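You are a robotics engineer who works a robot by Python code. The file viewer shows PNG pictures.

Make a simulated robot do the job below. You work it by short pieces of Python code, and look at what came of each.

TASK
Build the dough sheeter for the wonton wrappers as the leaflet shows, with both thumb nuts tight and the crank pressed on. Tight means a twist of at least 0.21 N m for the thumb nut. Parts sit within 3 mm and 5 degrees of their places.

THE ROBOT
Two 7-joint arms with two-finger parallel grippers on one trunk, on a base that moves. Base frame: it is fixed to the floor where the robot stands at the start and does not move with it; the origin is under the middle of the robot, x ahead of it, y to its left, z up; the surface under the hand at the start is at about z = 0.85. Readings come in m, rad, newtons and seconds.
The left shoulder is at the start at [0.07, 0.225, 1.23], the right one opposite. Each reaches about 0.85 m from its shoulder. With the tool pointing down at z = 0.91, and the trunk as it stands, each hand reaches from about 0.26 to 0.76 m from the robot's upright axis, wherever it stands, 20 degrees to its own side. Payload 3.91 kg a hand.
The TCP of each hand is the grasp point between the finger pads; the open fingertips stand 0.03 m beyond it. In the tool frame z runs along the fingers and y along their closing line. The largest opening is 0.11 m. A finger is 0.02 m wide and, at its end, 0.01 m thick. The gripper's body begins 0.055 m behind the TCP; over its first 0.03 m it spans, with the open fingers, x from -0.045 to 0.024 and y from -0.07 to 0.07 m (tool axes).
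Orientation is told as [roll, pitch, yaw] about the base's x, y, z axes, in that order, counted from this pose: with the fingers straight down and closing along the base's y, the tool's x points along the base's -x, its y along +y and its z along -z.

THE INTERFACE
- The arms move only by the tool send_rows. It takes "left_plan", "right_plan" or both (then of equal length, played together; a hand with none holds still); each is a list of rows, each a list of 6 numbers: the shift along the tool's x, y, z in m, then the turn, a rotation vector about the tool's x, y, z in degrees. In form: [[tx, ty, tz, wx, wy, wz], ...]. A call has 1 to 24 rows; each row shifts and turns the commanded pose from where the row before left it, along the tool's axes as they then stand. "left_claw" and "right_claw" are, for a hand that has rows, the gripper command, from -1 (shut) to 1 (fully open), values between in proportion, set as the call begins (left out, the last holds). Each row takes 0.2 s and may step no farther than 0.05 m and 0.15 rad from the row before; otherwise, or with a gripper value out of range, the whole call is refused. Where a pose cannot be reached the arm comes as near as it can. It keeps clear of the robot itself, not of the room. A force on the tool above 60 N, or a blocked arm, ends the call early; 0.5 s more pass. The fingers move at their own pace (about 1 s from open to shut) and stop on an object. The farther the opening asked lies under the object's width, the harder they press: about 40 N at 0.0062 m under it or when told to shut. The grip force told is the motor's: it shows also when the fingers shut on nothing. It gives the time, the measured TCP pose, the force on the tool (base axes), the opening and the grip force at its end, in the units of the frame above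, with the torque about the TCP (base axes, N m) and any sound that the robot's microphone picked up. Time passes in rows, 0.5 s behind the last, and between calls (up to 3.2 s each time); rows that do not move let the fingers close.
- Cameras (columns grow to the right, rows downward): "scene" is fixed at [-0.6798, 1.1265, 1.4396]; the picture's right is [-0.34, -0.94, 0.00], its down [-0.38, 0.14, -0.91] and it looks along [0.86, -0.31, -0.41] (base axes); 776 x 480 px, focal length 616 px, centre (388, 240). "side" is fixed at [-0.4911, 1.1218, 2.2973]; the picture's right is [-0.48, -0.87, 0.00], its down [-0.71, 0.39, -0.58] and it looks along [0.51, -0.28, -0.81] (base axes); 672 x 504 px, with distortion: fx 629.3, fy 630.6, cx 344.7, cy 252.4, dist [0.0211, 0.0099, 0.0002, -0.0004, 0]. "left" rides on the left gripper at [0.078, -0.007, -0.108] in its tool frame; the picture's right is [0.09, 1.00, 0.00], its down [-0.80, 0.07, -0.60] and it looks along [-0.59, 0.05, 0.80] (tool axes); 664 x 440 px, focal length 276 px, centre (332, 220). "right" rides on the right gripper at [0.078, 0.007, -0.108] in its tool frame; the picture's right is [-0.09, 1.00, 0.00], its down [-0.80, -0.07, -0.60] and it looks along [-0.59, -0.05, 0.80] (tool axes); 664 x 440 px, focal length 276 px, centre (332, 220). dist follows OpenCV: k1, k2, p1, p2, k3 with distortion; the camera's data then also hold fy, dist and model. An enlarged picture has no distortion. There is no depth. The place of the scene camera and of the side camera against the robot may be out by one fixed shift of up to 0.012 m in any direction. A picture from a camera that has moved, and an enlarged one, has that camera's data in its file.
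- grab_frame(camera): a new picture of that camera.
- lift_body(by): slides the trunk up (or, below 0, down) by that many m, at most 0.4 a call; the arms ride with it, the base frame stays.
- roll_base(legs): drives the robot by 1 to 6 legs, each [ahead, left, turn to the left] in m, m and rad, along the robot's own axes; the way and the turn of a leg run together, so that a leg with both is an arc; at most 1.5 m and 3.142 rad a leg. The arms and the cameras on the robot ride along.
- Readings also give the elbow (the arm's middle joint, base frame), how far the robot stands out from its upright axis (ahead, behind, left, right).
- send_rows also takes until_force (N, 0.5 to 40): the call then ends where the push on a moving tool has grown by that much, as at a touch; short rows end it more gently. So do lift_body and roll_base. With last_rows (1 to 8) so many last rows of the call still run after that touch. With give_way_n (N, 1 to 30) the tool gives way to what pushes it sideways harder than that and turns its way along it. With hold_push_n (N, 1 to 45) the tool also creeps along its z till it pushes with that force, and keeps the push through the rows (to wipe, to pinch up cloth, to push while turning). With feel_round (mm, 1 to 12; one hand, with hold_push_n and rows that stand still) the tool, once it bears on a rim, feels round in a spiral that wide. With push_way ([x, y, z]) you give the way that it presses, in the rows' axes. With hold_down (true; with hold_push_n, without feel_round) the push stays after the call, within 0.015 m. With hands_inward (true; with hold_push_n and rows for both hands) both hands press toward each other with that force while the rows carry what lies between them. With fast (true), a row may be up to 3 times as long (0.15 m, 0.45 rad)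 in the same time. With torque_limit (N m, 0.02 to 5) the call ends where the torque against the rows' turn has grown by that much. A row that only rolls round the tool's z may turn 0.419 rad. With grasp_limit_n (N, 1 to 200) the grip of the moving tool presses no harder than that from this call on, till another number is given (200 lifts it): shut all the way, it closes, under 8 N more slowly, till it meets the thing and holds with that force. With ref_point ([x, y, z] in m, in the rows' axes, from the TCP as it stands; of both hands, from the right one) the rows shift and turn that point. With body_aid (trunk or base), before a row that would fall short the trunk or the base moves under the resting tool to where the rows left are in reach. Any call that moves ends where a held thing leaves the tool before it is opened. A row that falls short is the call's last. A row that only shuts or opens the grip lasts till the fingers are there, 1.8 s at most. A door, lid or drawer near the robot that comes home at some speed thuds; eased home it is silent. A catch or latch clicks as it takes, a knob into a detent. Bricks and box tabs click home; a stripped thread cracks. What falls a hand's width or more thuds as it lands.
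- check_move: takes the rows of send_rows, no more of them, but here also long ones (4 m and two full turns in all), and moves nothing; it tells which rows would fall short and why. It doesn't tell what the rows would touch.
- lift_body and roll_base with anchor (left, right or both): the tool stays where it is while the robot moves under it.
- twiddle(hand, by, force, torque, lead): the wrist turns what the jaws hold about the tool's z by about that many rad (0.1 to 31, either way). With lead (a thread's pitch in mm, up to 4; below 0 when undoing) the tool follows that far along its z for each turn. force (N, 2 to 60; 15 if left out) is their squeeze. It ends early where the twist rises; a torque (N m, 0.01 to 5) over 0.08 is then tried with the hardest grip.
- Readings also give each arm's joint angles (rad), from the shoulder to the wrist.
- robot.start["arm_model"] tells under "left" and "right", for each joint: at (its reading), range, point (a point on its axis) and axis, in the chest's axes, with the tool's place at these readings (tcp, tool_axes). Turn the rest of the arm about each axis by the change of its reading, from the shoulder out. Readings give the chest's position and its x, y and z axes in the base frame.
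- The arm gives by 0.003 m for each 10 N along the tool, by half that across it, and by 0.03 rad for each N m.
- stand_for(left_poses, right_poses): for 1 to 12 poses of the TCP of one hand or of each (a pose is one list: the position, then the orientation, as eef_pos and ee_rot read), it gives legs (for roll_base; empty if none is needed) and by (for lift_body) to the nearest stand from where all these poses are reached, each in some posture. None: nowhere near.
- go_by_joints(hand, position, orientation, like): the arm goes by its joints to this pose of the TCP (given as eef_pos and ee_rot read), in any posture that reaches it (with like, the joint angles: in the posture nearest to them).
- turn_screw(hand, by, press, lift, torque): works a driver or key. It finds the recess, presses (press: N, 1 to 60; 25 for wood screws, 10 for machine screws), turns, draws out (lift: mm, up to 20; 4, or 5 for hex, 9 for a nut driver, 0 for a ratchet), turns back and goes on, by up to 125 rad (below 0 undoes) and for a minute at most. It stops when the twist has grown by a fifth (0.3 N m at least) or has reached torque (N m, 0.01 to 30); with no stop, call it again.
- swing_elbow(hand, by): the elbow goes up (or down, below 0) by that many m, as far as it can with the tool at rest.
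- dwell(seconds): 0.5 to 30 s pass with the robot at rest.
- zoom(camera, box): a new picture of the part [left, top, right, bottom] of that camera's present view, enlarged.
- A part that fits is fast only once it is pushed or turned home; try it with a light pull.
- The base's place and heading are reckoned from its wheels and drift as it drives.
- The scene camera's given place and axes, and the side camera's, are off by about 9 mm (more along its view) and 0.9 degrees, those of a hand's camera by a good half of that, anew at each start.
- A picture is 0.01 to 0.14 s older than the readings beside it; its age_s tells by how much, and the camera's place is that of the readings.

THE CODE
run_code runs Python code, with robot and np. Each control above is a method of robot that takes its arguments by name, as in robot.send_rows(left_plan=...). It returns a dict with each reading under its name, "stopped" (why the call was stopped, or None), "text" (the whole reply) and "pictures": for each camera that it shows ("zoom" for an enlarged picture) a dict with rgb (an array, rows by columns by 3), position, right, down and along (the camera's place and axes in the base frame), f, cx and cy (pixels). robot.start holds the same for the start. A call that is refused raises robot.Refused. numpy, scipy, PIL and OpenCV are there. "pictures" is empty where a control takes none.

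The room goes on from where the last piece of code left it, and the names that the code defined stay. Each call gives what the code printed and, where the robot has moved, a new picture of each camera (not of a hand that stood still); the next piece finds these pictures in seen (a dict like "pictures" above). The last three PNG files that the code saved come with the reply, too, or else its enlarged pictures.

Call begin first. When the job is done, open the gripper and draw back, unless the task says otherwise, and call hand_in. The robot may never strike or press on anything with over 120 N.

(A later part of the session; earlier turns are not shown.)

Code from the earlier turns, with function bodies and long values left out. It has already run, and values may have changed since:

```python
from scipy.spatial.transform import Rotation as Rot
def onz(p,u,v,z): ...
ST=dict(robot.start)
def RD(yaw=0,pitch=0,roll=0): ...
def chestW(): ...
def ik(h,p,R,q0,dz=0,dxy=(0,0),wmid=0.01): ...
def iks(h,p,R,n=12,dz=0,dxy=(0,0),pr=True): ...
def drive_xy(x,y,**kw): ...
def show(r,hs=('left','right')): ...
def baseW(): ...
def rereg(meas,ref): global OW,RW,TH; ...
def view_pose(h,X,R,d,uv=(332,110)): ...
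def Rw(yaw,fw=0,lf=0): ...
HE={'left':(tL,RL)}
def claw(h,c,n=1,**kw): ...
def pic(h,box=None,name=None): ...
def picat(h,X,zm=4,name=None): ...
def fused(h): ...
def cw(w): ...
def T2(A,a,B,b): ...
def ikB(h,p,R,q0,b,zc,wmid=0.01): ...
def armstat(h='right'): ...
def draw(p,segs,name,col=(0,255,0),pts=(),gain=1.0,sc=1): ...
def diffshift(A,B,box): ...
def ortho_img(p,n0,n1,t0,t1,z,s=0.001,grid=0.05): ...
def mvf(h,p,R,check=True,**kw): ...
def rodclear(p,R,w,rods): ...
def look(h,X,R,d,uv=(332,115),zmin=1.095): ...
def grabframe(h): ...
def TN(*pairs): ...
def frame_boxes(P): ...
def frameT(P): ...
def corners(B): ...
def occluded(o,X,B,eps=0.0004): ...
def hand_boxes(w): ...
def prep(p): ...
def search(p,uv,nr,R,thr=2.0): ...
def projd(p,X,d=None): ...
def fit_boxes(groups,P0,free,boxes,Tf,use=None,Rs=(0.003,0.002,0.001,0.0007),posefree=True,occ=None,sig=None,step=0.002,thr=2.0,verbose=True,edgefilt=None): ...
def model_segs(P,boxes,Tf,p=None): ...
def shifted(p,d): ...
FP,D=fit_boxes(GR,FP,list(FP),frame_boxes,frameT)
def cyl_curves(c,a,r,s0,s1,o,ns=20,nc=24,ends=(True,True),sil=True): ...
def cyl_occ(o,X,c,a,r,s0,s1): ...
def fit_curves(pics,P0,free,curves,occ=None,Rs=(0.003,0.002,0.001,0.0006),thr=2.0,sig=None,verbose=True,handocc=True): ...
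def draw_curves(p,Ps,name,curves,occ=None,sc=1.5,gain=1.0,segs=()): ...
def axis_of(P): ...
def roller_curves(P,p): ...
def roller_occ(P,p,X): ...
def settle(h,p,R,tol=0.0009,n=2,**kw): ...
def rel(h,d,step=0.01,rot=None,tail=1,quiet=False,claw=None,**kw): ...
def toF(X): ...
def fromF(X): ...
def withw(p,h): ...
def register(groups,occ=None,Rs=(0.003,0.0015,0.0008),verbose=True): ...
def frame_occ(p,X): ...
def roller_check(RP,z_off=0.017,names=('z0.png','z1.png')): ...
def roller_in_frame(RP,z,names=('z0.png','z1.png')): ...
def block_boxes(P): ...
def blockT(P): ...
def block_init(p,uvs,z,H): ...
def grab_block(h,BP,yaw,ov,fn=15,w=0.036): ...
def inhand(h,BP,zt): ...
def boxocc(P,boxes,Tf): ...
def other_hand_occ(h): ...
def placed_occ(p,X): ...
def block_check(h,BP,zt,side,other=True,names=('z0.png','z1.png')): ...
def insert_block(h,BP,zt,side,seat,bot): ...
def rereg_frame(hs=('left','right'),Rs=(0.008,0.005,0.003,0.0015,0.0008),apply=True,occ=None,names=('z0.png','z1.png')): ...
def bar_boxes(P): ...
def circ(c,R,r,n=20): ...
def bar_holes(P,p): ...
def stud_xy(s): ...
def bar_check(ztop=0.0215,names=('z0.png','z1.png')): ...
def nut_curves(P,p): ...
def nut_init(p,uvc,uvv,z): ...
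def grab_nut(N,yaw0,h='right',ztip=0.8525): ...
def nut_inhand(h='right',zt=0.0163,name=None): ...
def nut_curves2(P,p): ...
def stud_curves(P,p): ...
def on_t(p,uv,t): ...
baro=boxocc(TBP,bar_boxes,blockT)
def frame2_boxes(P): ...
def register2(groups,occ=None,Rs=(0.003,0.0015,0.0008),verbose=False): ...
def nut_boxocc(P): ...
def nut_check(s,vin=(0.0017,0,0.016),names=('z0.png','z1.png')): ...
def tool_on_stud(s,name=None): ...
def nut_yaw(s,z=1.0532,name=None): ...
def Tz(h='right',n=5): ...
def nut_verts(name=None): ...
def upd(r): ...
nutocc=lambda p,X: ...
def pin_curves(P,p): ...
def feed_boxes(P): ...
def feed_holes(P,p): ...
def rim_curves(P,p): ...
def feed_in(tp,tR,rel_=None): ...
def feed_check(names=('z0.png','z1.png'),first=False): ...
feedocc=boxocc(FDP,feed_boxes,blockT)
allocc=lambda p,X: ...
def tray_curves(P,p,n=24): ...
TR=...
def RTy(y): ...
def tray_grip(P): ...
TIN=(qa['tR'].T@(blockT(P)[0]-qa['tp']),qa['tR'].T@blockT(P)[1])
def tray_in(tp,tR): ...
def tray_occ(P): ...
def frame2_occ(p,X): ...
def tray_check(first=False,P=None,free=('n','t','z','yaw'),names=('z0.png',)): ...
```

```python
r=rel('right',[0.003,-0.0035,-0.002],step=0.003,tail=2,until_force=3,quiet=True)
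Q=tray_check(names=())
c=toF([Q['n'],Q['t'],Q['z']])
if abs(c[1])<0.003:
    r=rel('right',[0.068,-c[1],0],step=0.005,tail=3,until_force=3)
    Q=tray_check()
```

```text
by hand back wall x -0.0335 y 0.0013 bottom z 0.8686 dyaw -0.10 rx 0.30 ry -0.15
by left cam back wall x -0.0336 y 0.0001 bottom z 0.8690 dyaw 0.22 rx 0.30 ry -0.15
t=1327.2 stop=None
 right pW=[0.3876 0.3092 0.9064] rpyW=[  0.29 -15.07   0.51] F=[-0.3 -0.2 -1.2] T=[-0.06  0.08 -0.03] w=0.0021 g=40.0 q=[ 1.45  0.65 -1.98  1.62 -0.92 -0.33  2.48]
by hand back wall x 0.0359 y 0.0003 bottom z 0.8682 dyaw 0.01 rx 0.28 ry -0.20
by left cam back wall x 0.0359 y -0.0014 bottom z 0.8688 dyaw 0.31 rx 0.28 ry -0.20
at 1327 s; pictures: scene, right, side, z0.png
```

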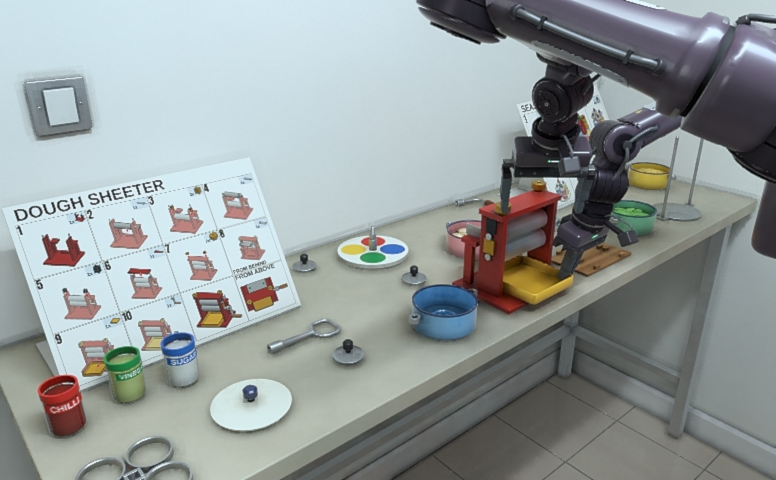

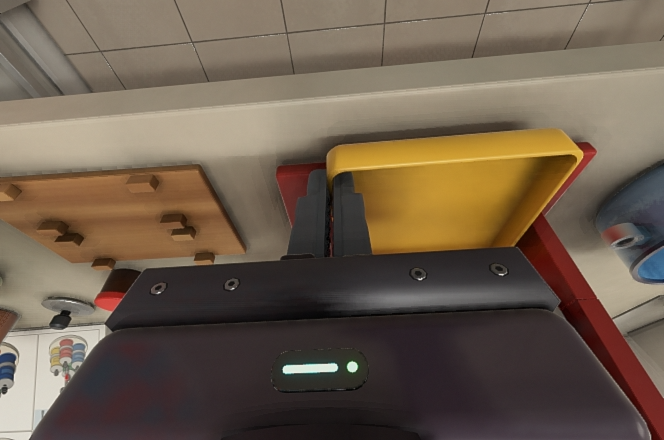

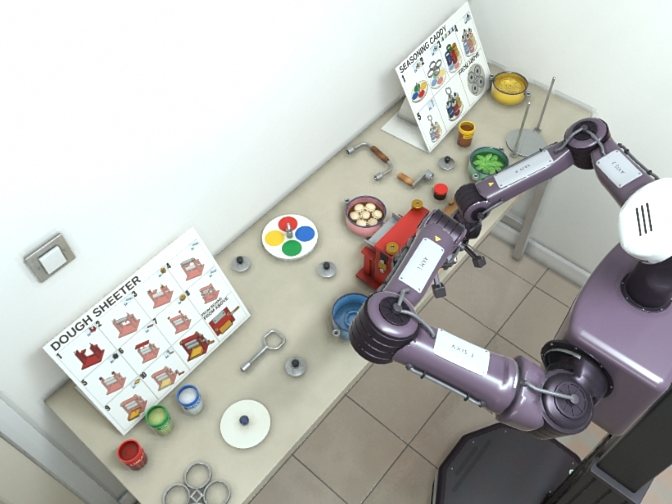

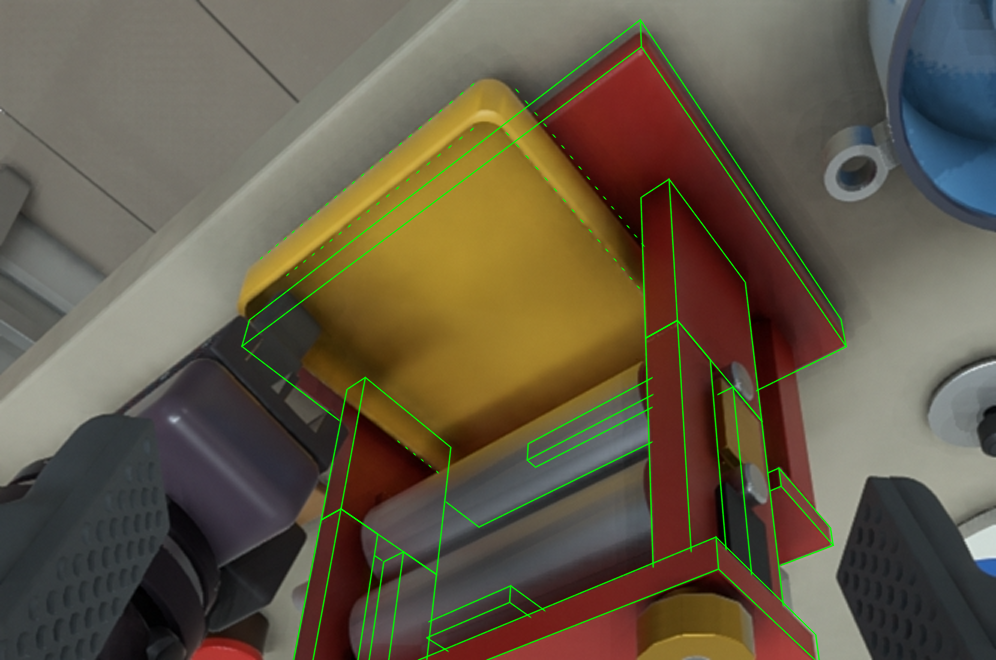

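```python
r=rel('right',[0.002,0.0006,-0.002],step=0.001,tail=1,until_force=3,quiet=True)
r=rel('right',[0.012,0,0],step=0.001,tail=1,until_force=3)
Q=tray_check(names=())
r=rel('right',[0,0,-0.004],step=0.0007,tail=1,until_force=2.5)
Q=tray_check()
```

```text
t=1331.2 stop=stopped in row 13 (right hand): the force on the tool changed by as much as was asked; the commanded pose now lies on the row's line, as far along as the tool got
 right pW=[0.3986 0.3104 0.9035] rpyW=[  0.23 -14.78   0.51] F=[-1.2  0.  -0.5] T=[-0.06  0.03 -0.01] w=0.0021 g=40.1 q=[ 1.44  0.62 -1.97  1.56 -0.92 -0.31  2.46]
 >stopped in row 13 (right hand): the force on the tool changed by as much as was asked; the commanded pose now lies on the row's line, as far along as the tool got
by hand back wall x 0.0465 y 0.0011 bottom z 0.8659 dyaw -0.03 rx 0.19 ry 0.07
by left cam back wall x 0.0472 y 0.0001 bottom z 0.8656 dyaw 0.34 rx 0.19 ry 0.07
t=1332.7 stop=stopped in row 5 (right hand): the force on the tool changed by as much as was asked; the commanded pose now lies on the row's line, as far along as the tool got
 right pW=[0.3987 0.3107 0.9017] rpyW=[  0.23 -14.9    0.51] F=[-1.7 -0.2 -0.2] T=[-0.04  0.02  0.02] w=0.0021 g=40.4 q=[ 1.43  0.62 -1.97  1.56 -0.92 -0.31  2.46]
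 >stopped in row 5 (right hand): the force on the tool changed by as much as was asked; the commanded pose now lies on the row's line, as far along as the tool got
by hand back wall x 0.0463 y 0.0016 bottom z 0.8638 dyaw 0.03 rx 0.21 ry -0.00
by left cam back wall x 0.0457 y 0.0001 bottom z 0.8643 dyaw 0.54 rx 0.21 ry -0.00
at 1333 s; pictures: scene, right, side, z0.png
```

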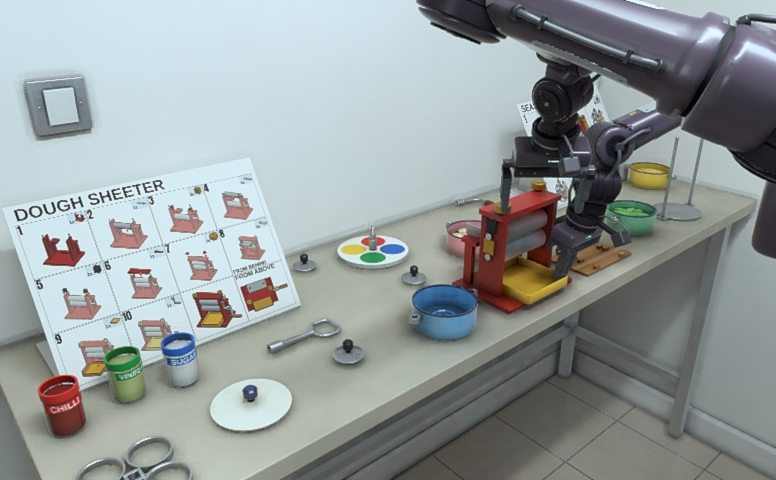

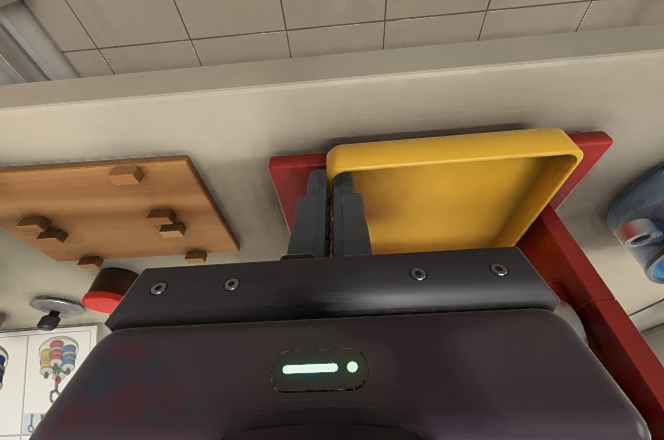

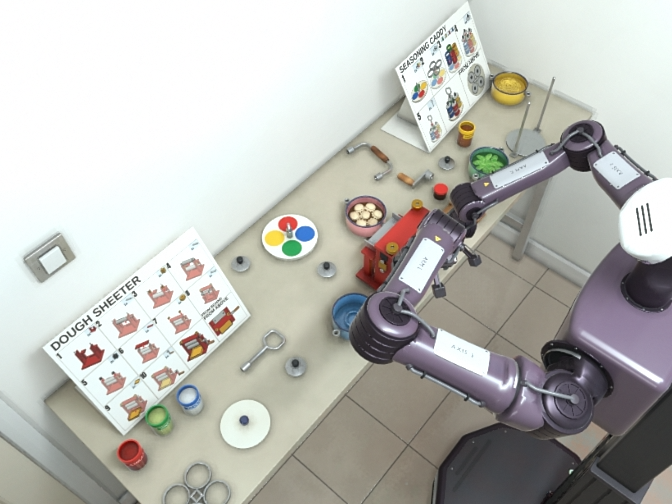

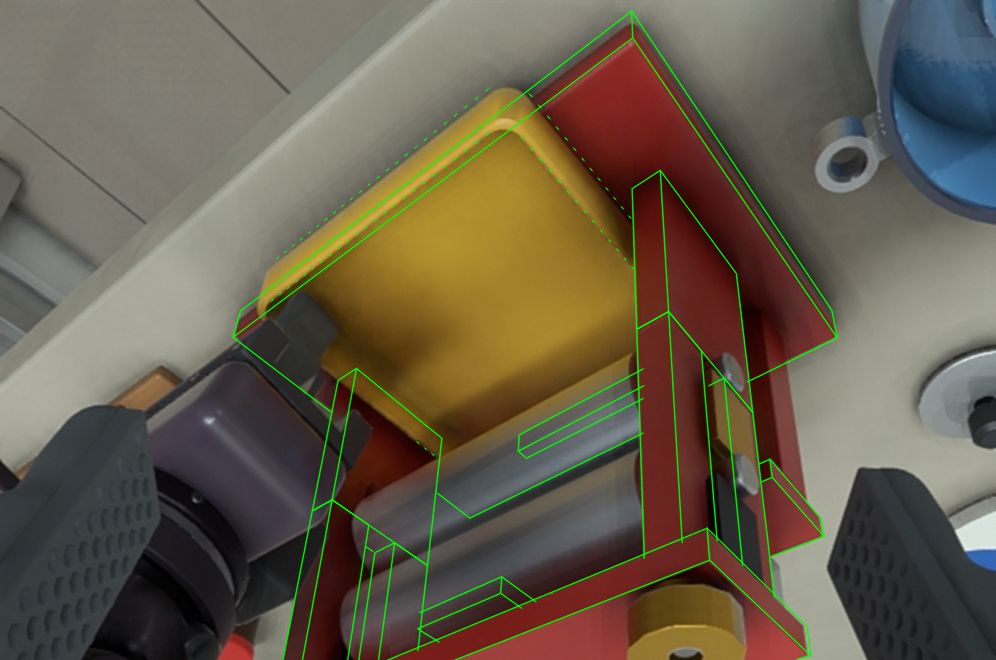

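```python
r=claw('right',cw(0.014),6);show(r,('right',))
r=rel('right',[-0.008,0,0.03],step=0.005,tail=0,until_force=3)
r=rel('right',[-0.05,0,0.03],step=0.02,tail=0,quiet=True)
mvf('left',[0.33,0.58,1.13],Rw(-60,10,-20),tail=0,quiet=True)
mvf('right',[0.33,0.37,0.97],Rw(0,20,0),tail=3,claw=1,quiet=True)
r=claw('right',1,4)
TRP=dict(Q)
def tray_final(h='right',zm=1.7,name='z0.png'):
    to=tray_occ(TRP)
    g=[withw(picat(h,[0.42,0.374,0.88],zm),h)]
    g=register2([g],occ=lambda p,X:allocc(p,X)|to(p,X))[0]
    oc2=lambda Q,p,X:frame2_occ(p,X)|allocc(p,X)
    X=fit_curves(g,dict(TRP,z=0.8872,rx=0.,ry=0.),['n','t','yaw'],tray_curves,occ=oc2,Rs=(0.003,0.0015,0.0008),thr=1.0)
    c=toF([X['n'],X['t'],X['z']]);print('back wall x %.4f y %.4f dyaw %.2f'%(c[0]+X['a'],c[1],np.degrees(X['yaw']-FP['yaw'])))
    draw_curves(g[0],[X],name,tray_curves,occ=oc2,segs=model_segs(FP,frame2_boxes,frameT,g[0]),sc=1.5);return X
X=tray_final()
```

```text
t=1334.2 stop=None
 right pW=[0.3999 0.3104 0.9009] rpyW=[  0.23 -14.78   0.51] F=[ 0.8 -0.2 -0.2] T=[ 0.04 -0.01  0.02] w=0.0141 g=0.0 q=[ 1.43  0.62 -1.97  1.55 -0.92 -0.31  2.45]
t=1336.7 stop=None
 right pW=[0.3897 0.3103 0.9307] rpyW=[  0.23 -14.78   0.51] F=[-0.2 -0.2  0.8] T=[0.   0.01 0.02] w=0.0141 g=0.1 q=[ 1.48  0.67 -1.94  1.65 -0.99 -0.31  2.5 ]
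{'n': 0.4463, 't': 0.3735, 'yaw': 0.0131} n 67 med err mm 0.18
back wall x 0.0458 y -0.0001 dyaw 0.35
at 1342 s; pictures: scene, right, left, side, z0.png
```

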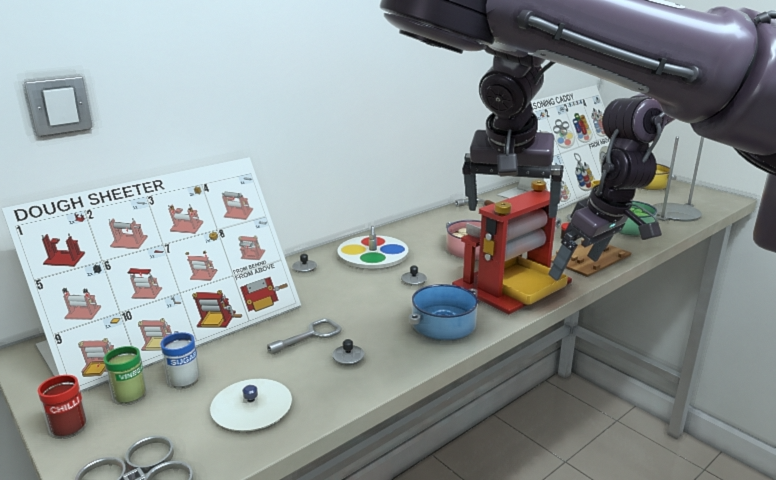

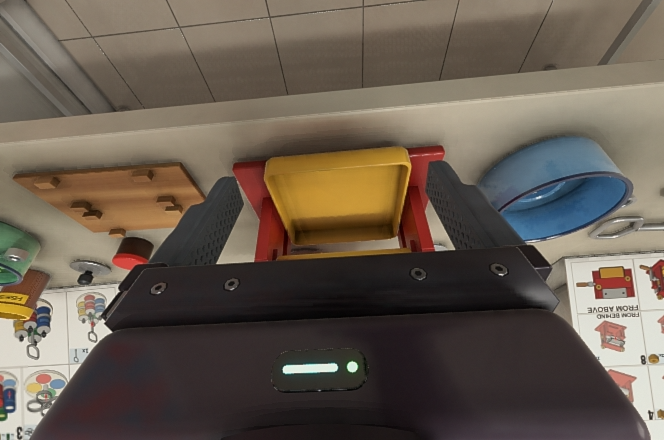

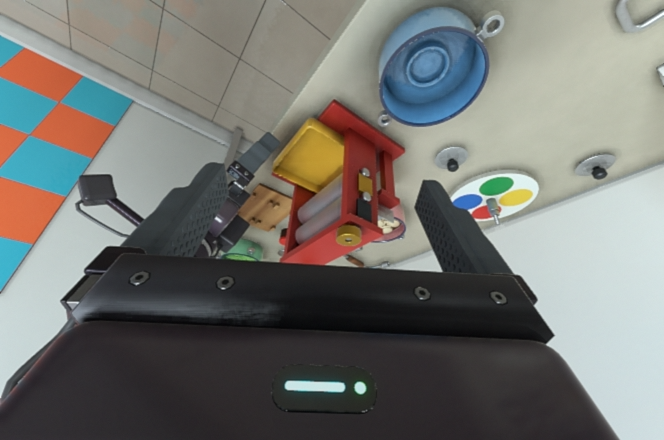

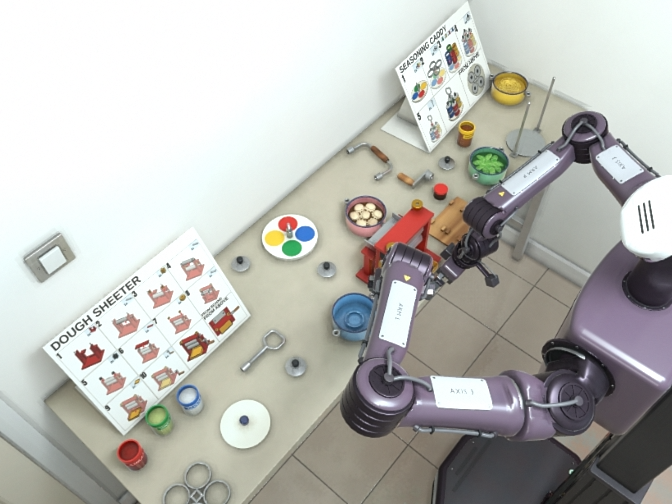

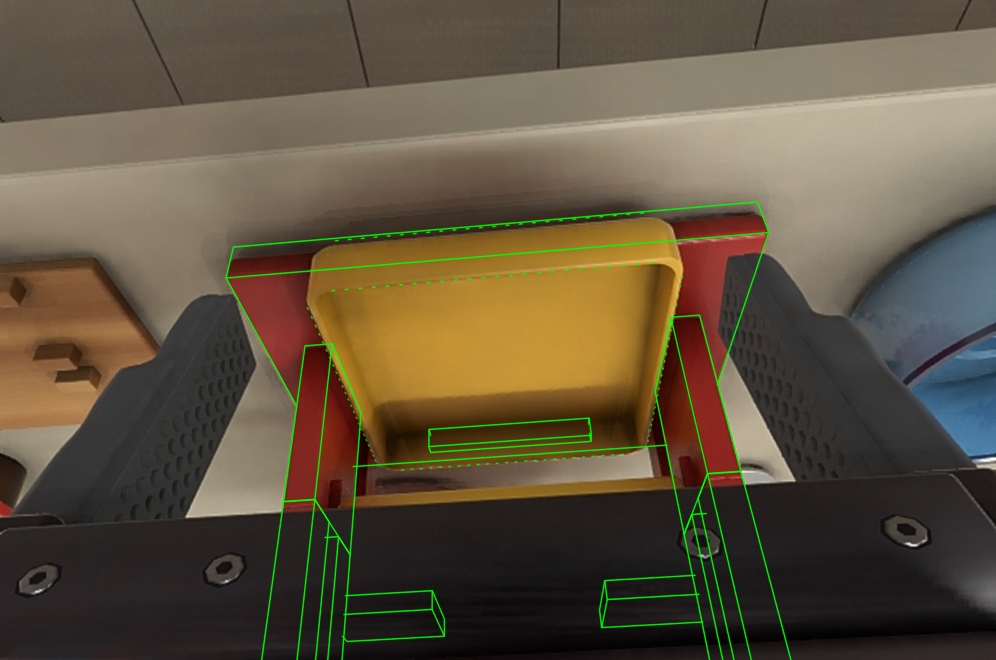

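```python
TRP=dict(X);trayocc=tray_occ(TRP)
allocc=lambda p,X:placed_occ(p,X)|nutocc(p,X)|feedocc(p,X)|trayocc(p,X)
mvf('right',[0.31,0.22,1.0],Rw(20,10,0),tail=0,quiet=True)
mvf('right',[0.30,0.22,1.08],RD(70),tail=0,quiet=True)
mvf('left',[0.25,0.68,1.14],Rw(-90,0,-35),tail=0,quiet=True)
r=drive_xy(0.10,0.365)
show(ST)
print(look('left',[0.465,0.45,1.0],Rw(-90,0,-35),0.30,(332,130),zmin=1.0))
print(look('right',[0.465,0.29,0.98],Rw(90,0,25),0.30,(332,130),zmin=1.0))
Q=rereg_frame(occ=lambda p,X:allocc(p,X)|baro(p,X))
```

```text
base [ 0.0921  0.3647 -0.002 ] None
t=1351.0 stop=None
 left pW=[0.4821 0.5611 1.1397] rpyW=[ -0.29 -35.07 -90.13] F=[ 0.  -0.1 -0.5] T=[0.03 0.07 0.02] w=0.1095 g=0.0 q=[ 2.11  1.37 -2.08  2.18 -1.04  0.5   0.93]
 right pW=[0.5245 0.1015 1.0819] rpyW=[-0.17  0.34 69.96] F=[-0.1  0.   0.2] T=[-0.   -0.01 -0.02] w=0.1096 g=0.0 q=[ 2.    0.99 -2.09  2.   -1.34  0.14  1.32]
True
True
{'n': 0.4651, 't': 0.373, 'yaw': 0.0012} n 477
{'n': 0.4651, 't': 0.3729, 'yaw': 0.0031} n 509
[[-0.1 -0.1  0.4  0.1  0.3 -0. ]
 [ 0.1  0.1 -0.1  0.2 -0.  -0.1]]
rot 0.22252724469238613 shift [0.0006 0.0008] resid [0. 0. 0. 0.]
at 1354 s; pictures: scene, right, left, side, z0.png, z1.png
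```

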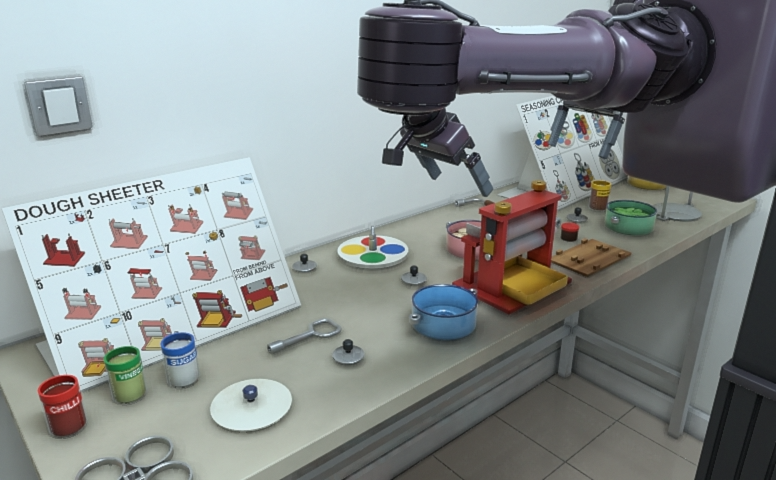

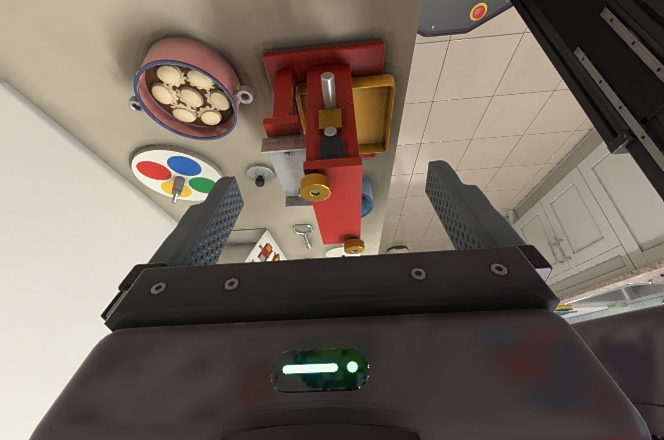

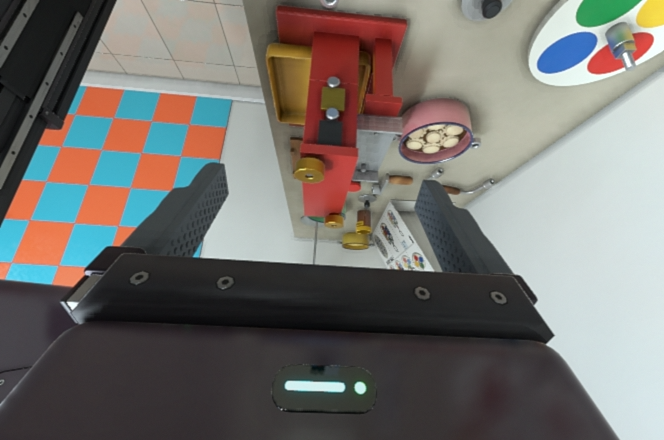

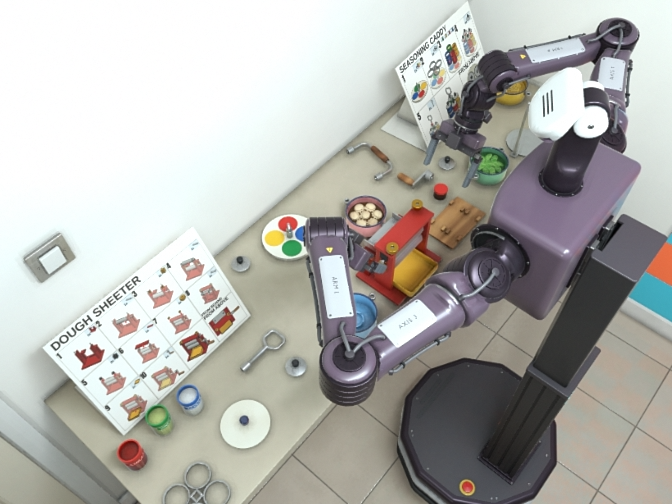

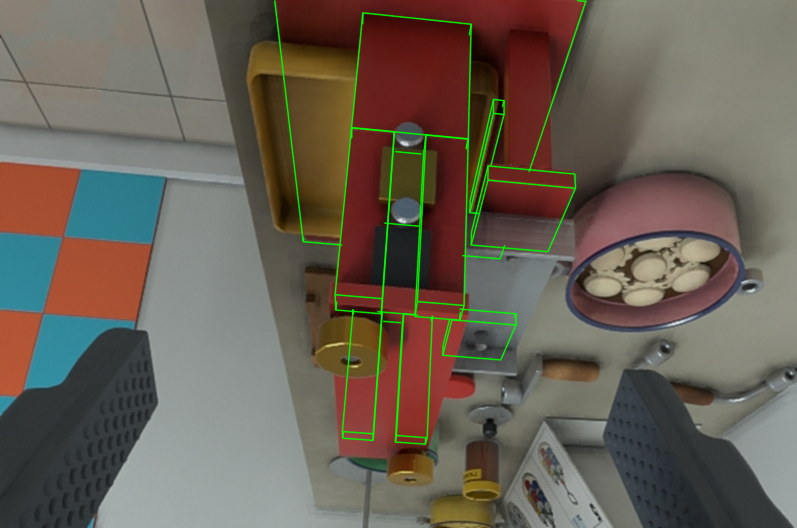

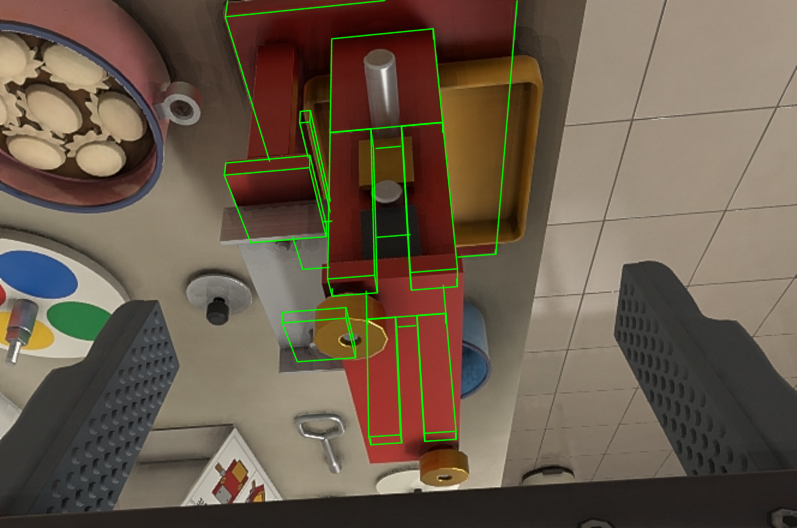

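```python
qs1=withw(picat('right',[0.4657,0.26,0.945],6,'z0.png'),'right')
mvf('right',[0.58,0.09,1.05],RD(60),tail=0,quiet=True)
mvf('right',[0.66,0.06,0.96],RD(0),tail=3,quiet=True)
qc1=withw(picat('right',[0.625,0.07,0.86],2.5,'z1.png'),'right')
mvf('right',[0.59,0.045,0.95],Rw(0,25,0),tail=3,quiet=True)
qc2=withw(picat('right',[0.61,0.06,0.86],4,'z2.png'),'right')
```

```text
at 1361 s; pictures: scene, right, side, z0.png, z1.png, z2.png
```

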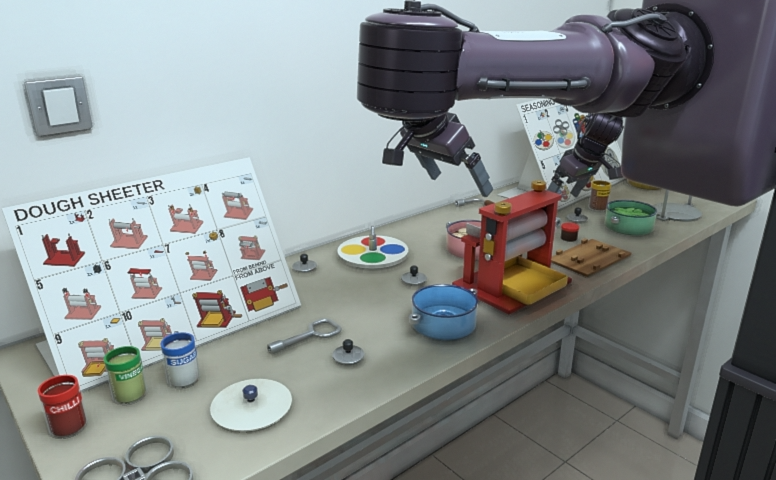

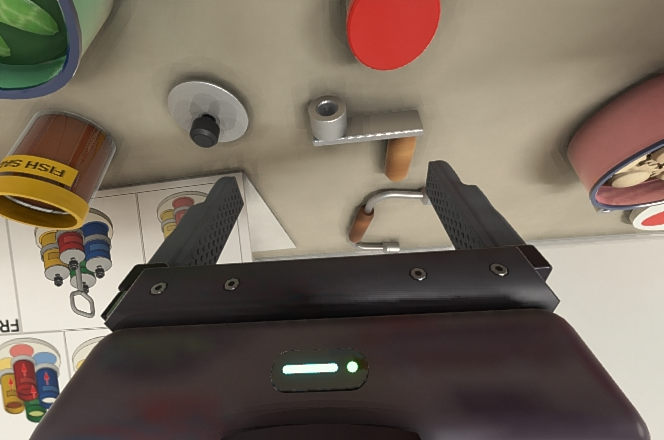

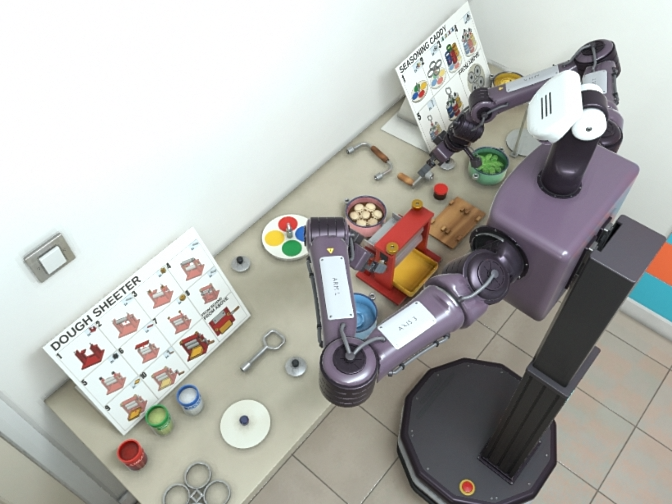

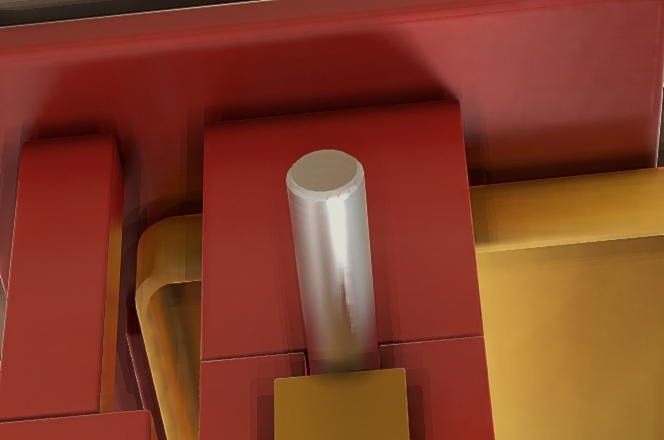

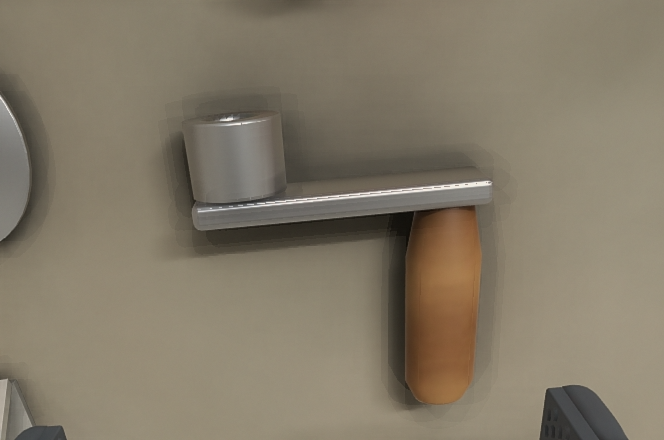

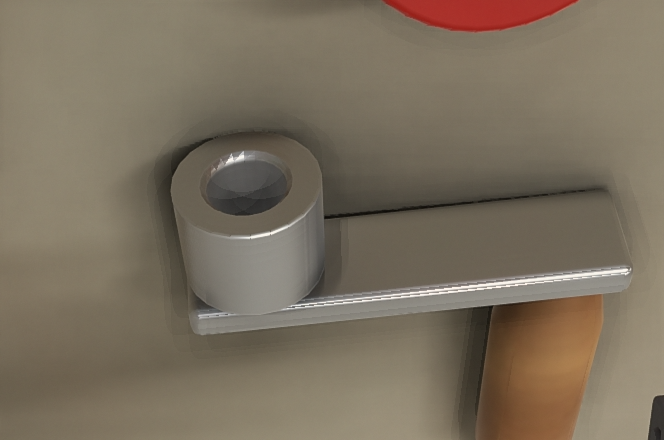

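```python
def crank_boxes(P): return np.array([(P['Lh'],P['Lh']+P['ta'],-P['y0'],P['La'],-P['wa'],P['wa'])])
def crank_curves(P,p):
    t,R=blockT(P);o=p['position'];a=R[:,0]
    L=[cyl_curves(t,a,P['rh'],0.0003,P['Lh'],o,14,32,(True,False)),cyl_curves(t+R[:,1]*P['D'],a,P['rw'],P['Lh']+P['ta']+0.014,P['Lh']+P['ta']+0.04,o,14,8,(False,False))]
    X,T,V=circ(t,R[:,[1,2,0]],P['rb'],24);L.append((X,T,V&((o-t)@a<-0.03)))
    B=crank_boxes(P)[0];ol=R.T@(o-t);X=[];T=[];V=[]
    for xi,sx in((0,-1),(1,1)):
        for zi,sz in((4,-1),(5,1)):
            y=np.linspace(0.016,P['La']-0.004,16);X.append(np.c_[np.full(16,B[xi]),y,np.full(16,B[zi])]);T.append(np.tile([0,1.,0],(16,1)))
            f1=(ol[0]-B[xi])*sx>0;f2=(ol[2]-B[zi])*sz>0;V.append(np.full(16,f1!=f2))
    L.append((t+np.vstack(X)@R.T,np.vstack(T)@R.T,np.concatenate(V)))
    return [np.concatenate([l[i] for l in L]) for i in range(3)]
c=T2(qc1,(232,118),qc2,(247,186));print(c)
for uv in [(198,205),(492,183),(440,403),(445,210)]: print(onz(qc1,*uv,0.871))
```

```text
(array([0.5982, 0.0448, 0.8639]), 0.2)
[0.6169 0.0333 0.871 ]
[0.6179 0.1117 0.871 ]
[0.6804 0.1001 0.871 ]
[0.6235 0.0996 0.871 ]
at 1361 s; pictures: none, as the robot has not moved
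```

```python
CK=dict(n=0.5975,t=0.0448,z=0.8625,yaw=-0.012,rx=-0.02,ry=0.,rh=0.013,Lh=0.019,ta=0.006,y0=0.012,La=0.068,wa=0.011,D=0.056,rw=0.0105,rb=0.0066)
def crank_occ(P,p,X):
    t,R=blockT(P);B=np.vstack([crank_boxes(P)+[0.001,-0.001,0.001,-0.001,0.001,-0.001],[(0.001,P['Lh'],-0.0088,0.0088,-0.0088,0.0088)]])
    return occluded(R.T@(p['position']-t),(X-t)@R,B)
CK=fit_curves([qc1,qc2],CK,['n','t','z','yaw','rx','ry','rh','Lh','ta','wa','D','rw','rb'],crank_curves,occ=crank_occ,Rs=(0.002,0.0012,0.0008,0.0005),sig=dict(rx=0.02,ry=0.02,ta=0.001,wa=0.001,rb=0.001))
for q,nm in zip((qc1,qc2),('z0.png','z1.png')): draw_curves(q,[CK],nm,crank_curves,occ=crank_occ,sc=1.5,segs=model_segs(CK,crank_boxes,blockT,q))
```

```text
{'n': 0.5976, 't': 0.0448, 'z': 0.8633, 'yaw': -0.0061, 'rx': -0.0305, 'ry': 0.0051, 'rh': 0.013, 'Lh': 0.0192, 'ta': 0.0057, 'wa': 0.0103, 'D': 0.0569, 'rw': 0.0106, 'rb': 0.0079} n 159 med err mm 0.03
at 1361 s; pictures: z0.png, z1.png
```

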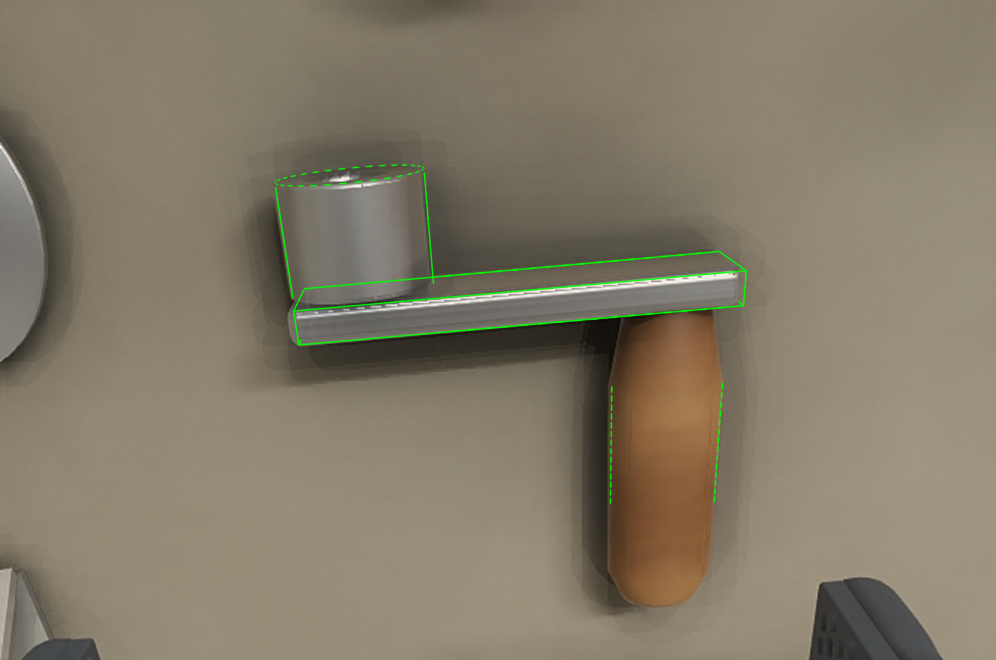

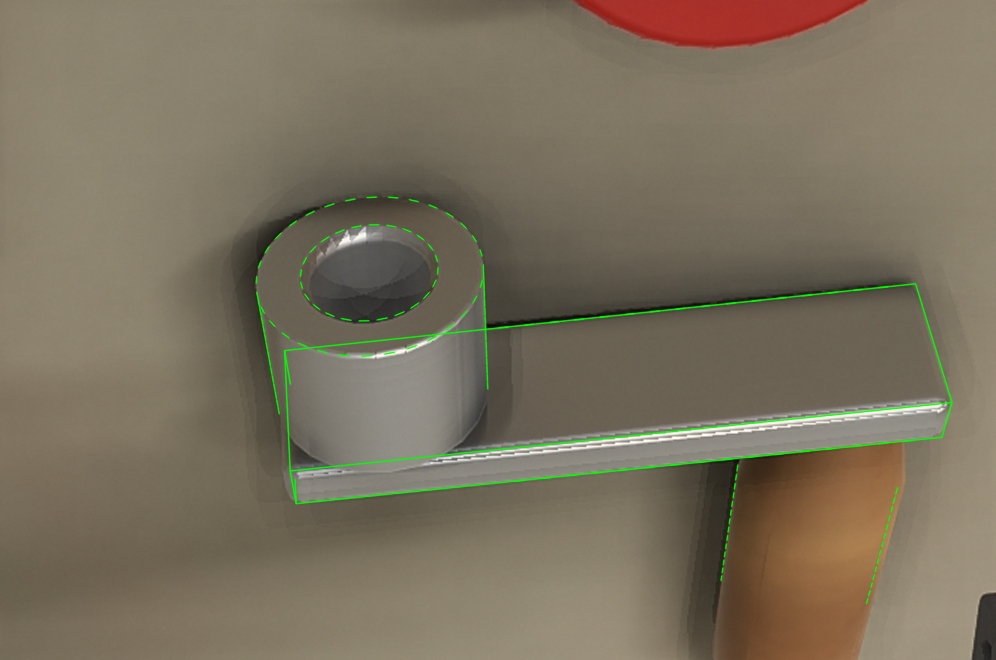

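```python
CK.update(y0=0.013,rb=0.0079)
zc=chestW()[0][2];b0=baseW()
def crank_grip(P,lam,yaw0,xg=0.005,zg=0.022):
    t,R=blockT(P);Rg=Rot.from_euler('z',P['yaw']).as_matrix()@Rw(yaw0,-lam,0);g=t+R[:,0]*xg
    return g-zg*Rg[:,2],Rg
CKF=dict(CK,n=fromF([0,-0.1015,0])[0],t=fromF([0,-0.1015,0])[1],z=0.9452,yaw=FP['yaw']-np.pi/2,rx=0.,ry=0.)
for lam in (15,20,28):
  for yaw0,q7 in ((0,2.0),(180,-1.0)):
    for b,dz in ((b0,0),((0.17,0.33,0),0),((0.17,0.33,0),0.07)):
        p,Rg=crank_grip(CK,lam,yaw0);q,e,m=ikB('right',p,Rg,np.array([1.5,0.6,-2.1,1.0,-1.0,0.3,q7]),np.array(b),zc+dz)
        print('pick',lam,yaw0,np.round(b,2),dz,q.round(2),round(e,3),round(m,2))
    p,Rg=crank_grip(CKF,lam,yaw0);q,e,m=ikB('right',p,Rg,np.array([1.7,0.6,-2.1,2.0,-1.0,0.2,-1.6 if yaw0==0 else 1.3]),b0,zc)
    print('  press',p,q.round(2),round(e,3),round(m,2))
```

```text
pick 15 0 [0.09 0.36 0.  ] 0 [ 1.4   0.5  -2.11  0.86 -1.23  0.38  1.99] 0.0 0.23
pick 15 0 [0.17 0.33 0.  ] 0 [ 1.41  0.72 -2.02  1.36 -1.21  0.15  2.23] 0.0 0.26
pick 15 0 [0.17 0.33 0.  ] 0.07 [ 1.18  0.63 -1.88  1.12 -1.17  0.07  2.1 ] 0.0 0.29
  press [0.4665 0.2615 0.9665] [ 1.43  0.81 -1.84  2.03 -1.03 -0.15 -2.  ] 0.0 0.43
pick 15 180 [0.09 0.36 0.  ] 0 [ 1.41  0.49 -2.15  0.88 -1.21  0.4  -1.13] 0.0 0.26
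pick 15 180 [0.17 0.33 0.  ] 0 [ 1.44  0.71 -2.07  1.37 -1.18  0.18 -0.89] 0.0 0.28
pick 15 180 [0.17 0.33 0.  ] 0.07 [ 1.21  0.62 -1.95  1.13 -1.14  0.11 -1.02] 0.0 0.32
  press [0.4665 0.2615 0.9665] [ 1.41  0.81 -1.81  2.03 -1.05 -0.15  1.14] 0.0 0.42
pick 20 0 [0.09 0.36 0.  ] 0 [ 1.39  0.34 -2.3   0.66 -1.25  0.62  1.94] 0.001 0.21
pick 20 0 [0.17 0.33 0.  ] 0 [ 1.44  0.63 -2.11  1.25 -1.23  0.3   2.21] 0.0 0.24
pick 20 0 [0.17 0.33 0.  ] 0.07 [ 1.21  0.52 -2.    0.98 -1.2   0.23  2.08] 0.0 0.26
  press [0.4665 0.2597 0.9659] [ 1.34  0.89 -1.76  2.03 -0.99 -0.13 -2.1 ] 0.0 0.48
pick 20 180 [0.09 0.36 0.  ] 0 [ 1.4   0.34 -2.34  0.68 -1.23  0.65 -1.17] 0.001 0.23
pick 20 180 [0.17 0.33 0.  ] 0 [ 1.46  0.62 -2.16  1.26 -1.2   0.32 -0.92] 0.0 0.26
pick 20 180 [0.17 0.33 0.  ] 0.07 [ 1.24  0.52 -2.05  0.99 -1.17  0.26 -1.04] 0.0 0.29
  press [0.4665 0.2597 0.9659] [ 1.3   0.9  -1.71  2.03 -1.01 -0.14  1.04] 0.0 0.45
pick 28 0 [0.09 0.36 0.  ] 0 [ 1.32  0.17 -2.57  0.42 -1.31  0.95  1.85] 0.161 0.0
pick 28 0 [0.17 0.33 0.  ] 0 [ 1.45  0.45 -2.28  1.04 -1.27  0.55  2.13] 0.0 0.2
pick 28 0 [0.17 0.33 0.  ] 0.07 [ 1.22  0.3  -2.25  0.68 -1.25  0.57  2.01] 0.001 0.22
  press [0.4665 0.2569 0.9646] [ 1.19  1.   -1.63  2.03 -0.91 -0.06 -2.24] 0.0 0.48
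pick 28 180 [0.09 0.36 0.  ] 0 [ 1.32  0.17 -2.57  0.42 -1.31  0.95 -1.29] 0.161 0.0
pick 28 180 [0.17 0.33 0.  ] 0 [ 1.46  0.44 -2.31  1.05 -1.24  0.58 -0.99] 0.0 0.23
pick 28 180 [0.17 0.33 0.  ] 0.07 [ 1.23  0.3  -2.29  0.7  -1.22  0.6  -1.11] 0.001 0.25
  press [0.4665 0.2569 0.9646] [ 1.11  1.   -1.55  2.03 -0.95 -0.08  0.88] 0.0 0.49
at 1361 s; pictures: none, as the robot has not moved
```

```python
mvf('right',[0.55,0.06,1.03],RD(60),tail=0,quiet=True,claw=cw(0.04))
mvf('right',[0.53,0.08,1.03],RD(175),tail=0,quiet=True)
r=drive_xy(0.17,0.33)
LAM=28
G,Rg=crank_grip(CK,LAM,180,xg=0.001,zg=0.023);print(G)
mvf('right',G+[0,0,0.10],Rg,tail=1,quiet=True)
mvf('right',G+[0.008,0,0.04],Rg,tail=4,step=0.02);armstat()
q=withw(picat('right',[0.625,0.07,0.862],2.5),'right')
P=fit_curves([q],CK,['n','t','yaw'],crank_curves,occ=crank_occ,Rs=(0.004,0.002,0.001,0.0005))
draw_curves(q,[P],'z0.png',crank_curves,occ=crank_occ,sc=1.5,segs=model_segs(P,crank_boxes,blockT,q))
```

```text
base [0.1731 0.3291 0.0048] None
[0.6094 0.0447 0.8836]
t=1372.9 stop=None
 right pW=[0.6179 0.0433 0.9203] rpyW=[  0.29 -27.85 179.57] F=[ 0.7  0.6 -0.2] T=[-0.01  0.    0.01] w=0.0404 g=0.1 q=[ 1.56  0.52 -2.3   1.19 -1.28  0.56 -0.96]
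  fused [0.618  0.0435 0.9204] err mm [ 0.7 -1.2 -3.1] deg [-0.25 -0.11 -0.01]
 elbow [ 0.511 -0.032  1.329] j5 [0.713 0.074 1.156] rod-forearm [np.float64(0.424), np.float64(0.322)] out [0.603, 0.265, 0.592, 0.44] base [0.173 0.329 0.005] hand [(np.float64(0.0), ('cam', 'leaf')), (np.float64(45.3), ('wrist', 'leaf')), (np.float64(56.6), ('ring', 'leaf'))]
{'n': 0.5977, 't': 0.0447, 'yaw': -0.0075} n 46 med err mm 0.04
at 1373 s; pictures: scene, right, left, side, z0.png
```

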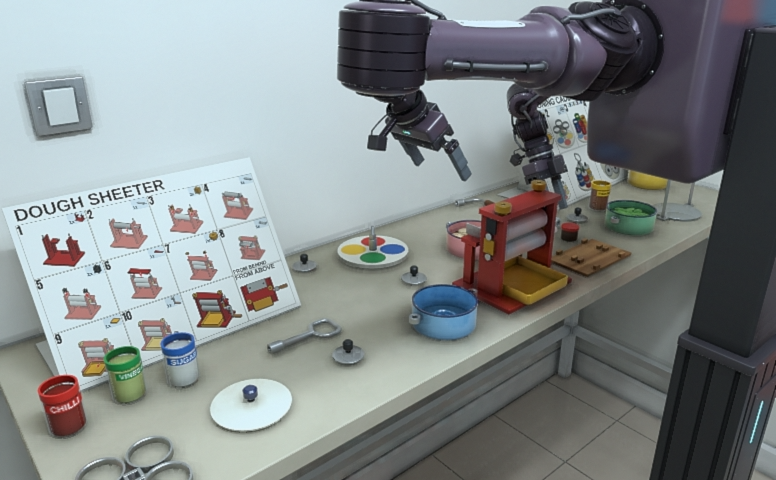

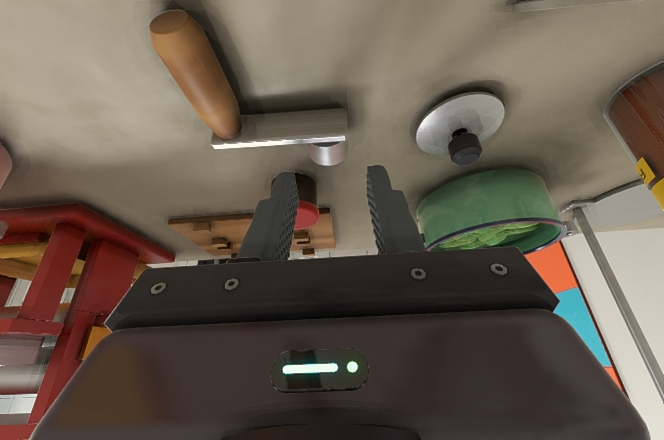

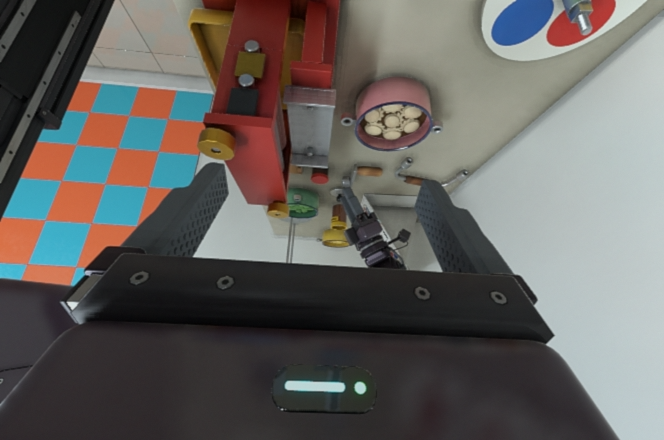

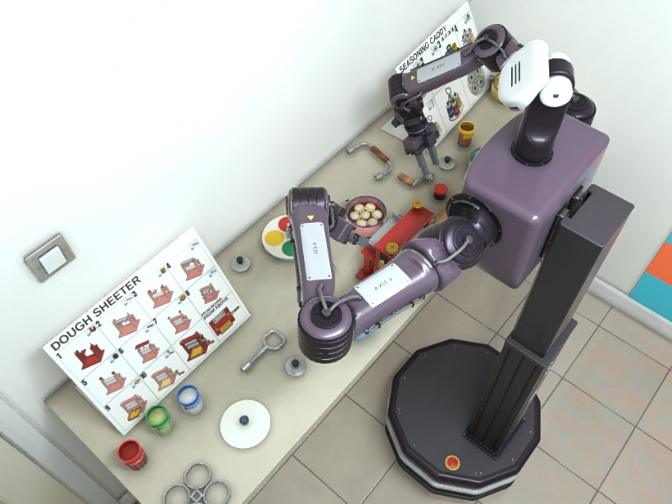

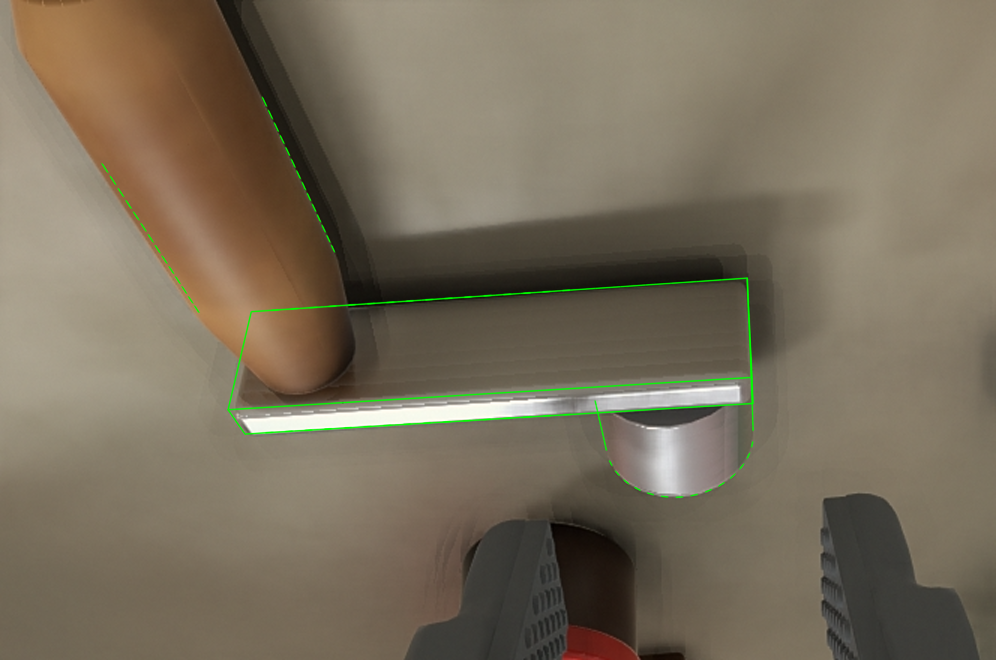

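```python
CK.update({k:P[k] for k in('n','t','yaw')})
G,Rg=crank_grip(CK,LAM,180,xg=0.001,zg=0.023);d=G-q['tp'];print(d)
rel('right',[d[0],d[1],-0.02],step=0.005,tail=0,quiet=True,until_force=3)
r=rel('right',[0,0,d[2]+0.02],step=0.002,tail=3,until_force=3)
tp,tR=fused('right');print(tp-G)
picat('left',[0.61,0.05,0.87],8,'z1.png');pic('right',[166,60,498,280],'z0.png')
```

```text
[-0.0085  0.0011 -0.0369]
t=1376.9 stop=None
 right pW=[0.6095 0.0457 0.8838] rpyW=[  0.29 -27.85 179.57] F=[-0.  -0.3  0.7] T=[-0.02  0.01 -0.02] w=0.0404 g=0.1 q=[ 1.48  0.5  -2.3   1.14 -1.22  0.53 -0.95]
[-0.0002  0.0012  0.001 ]
at 1377 s; pictures: scene, right, side, z1.png, z0.png
```

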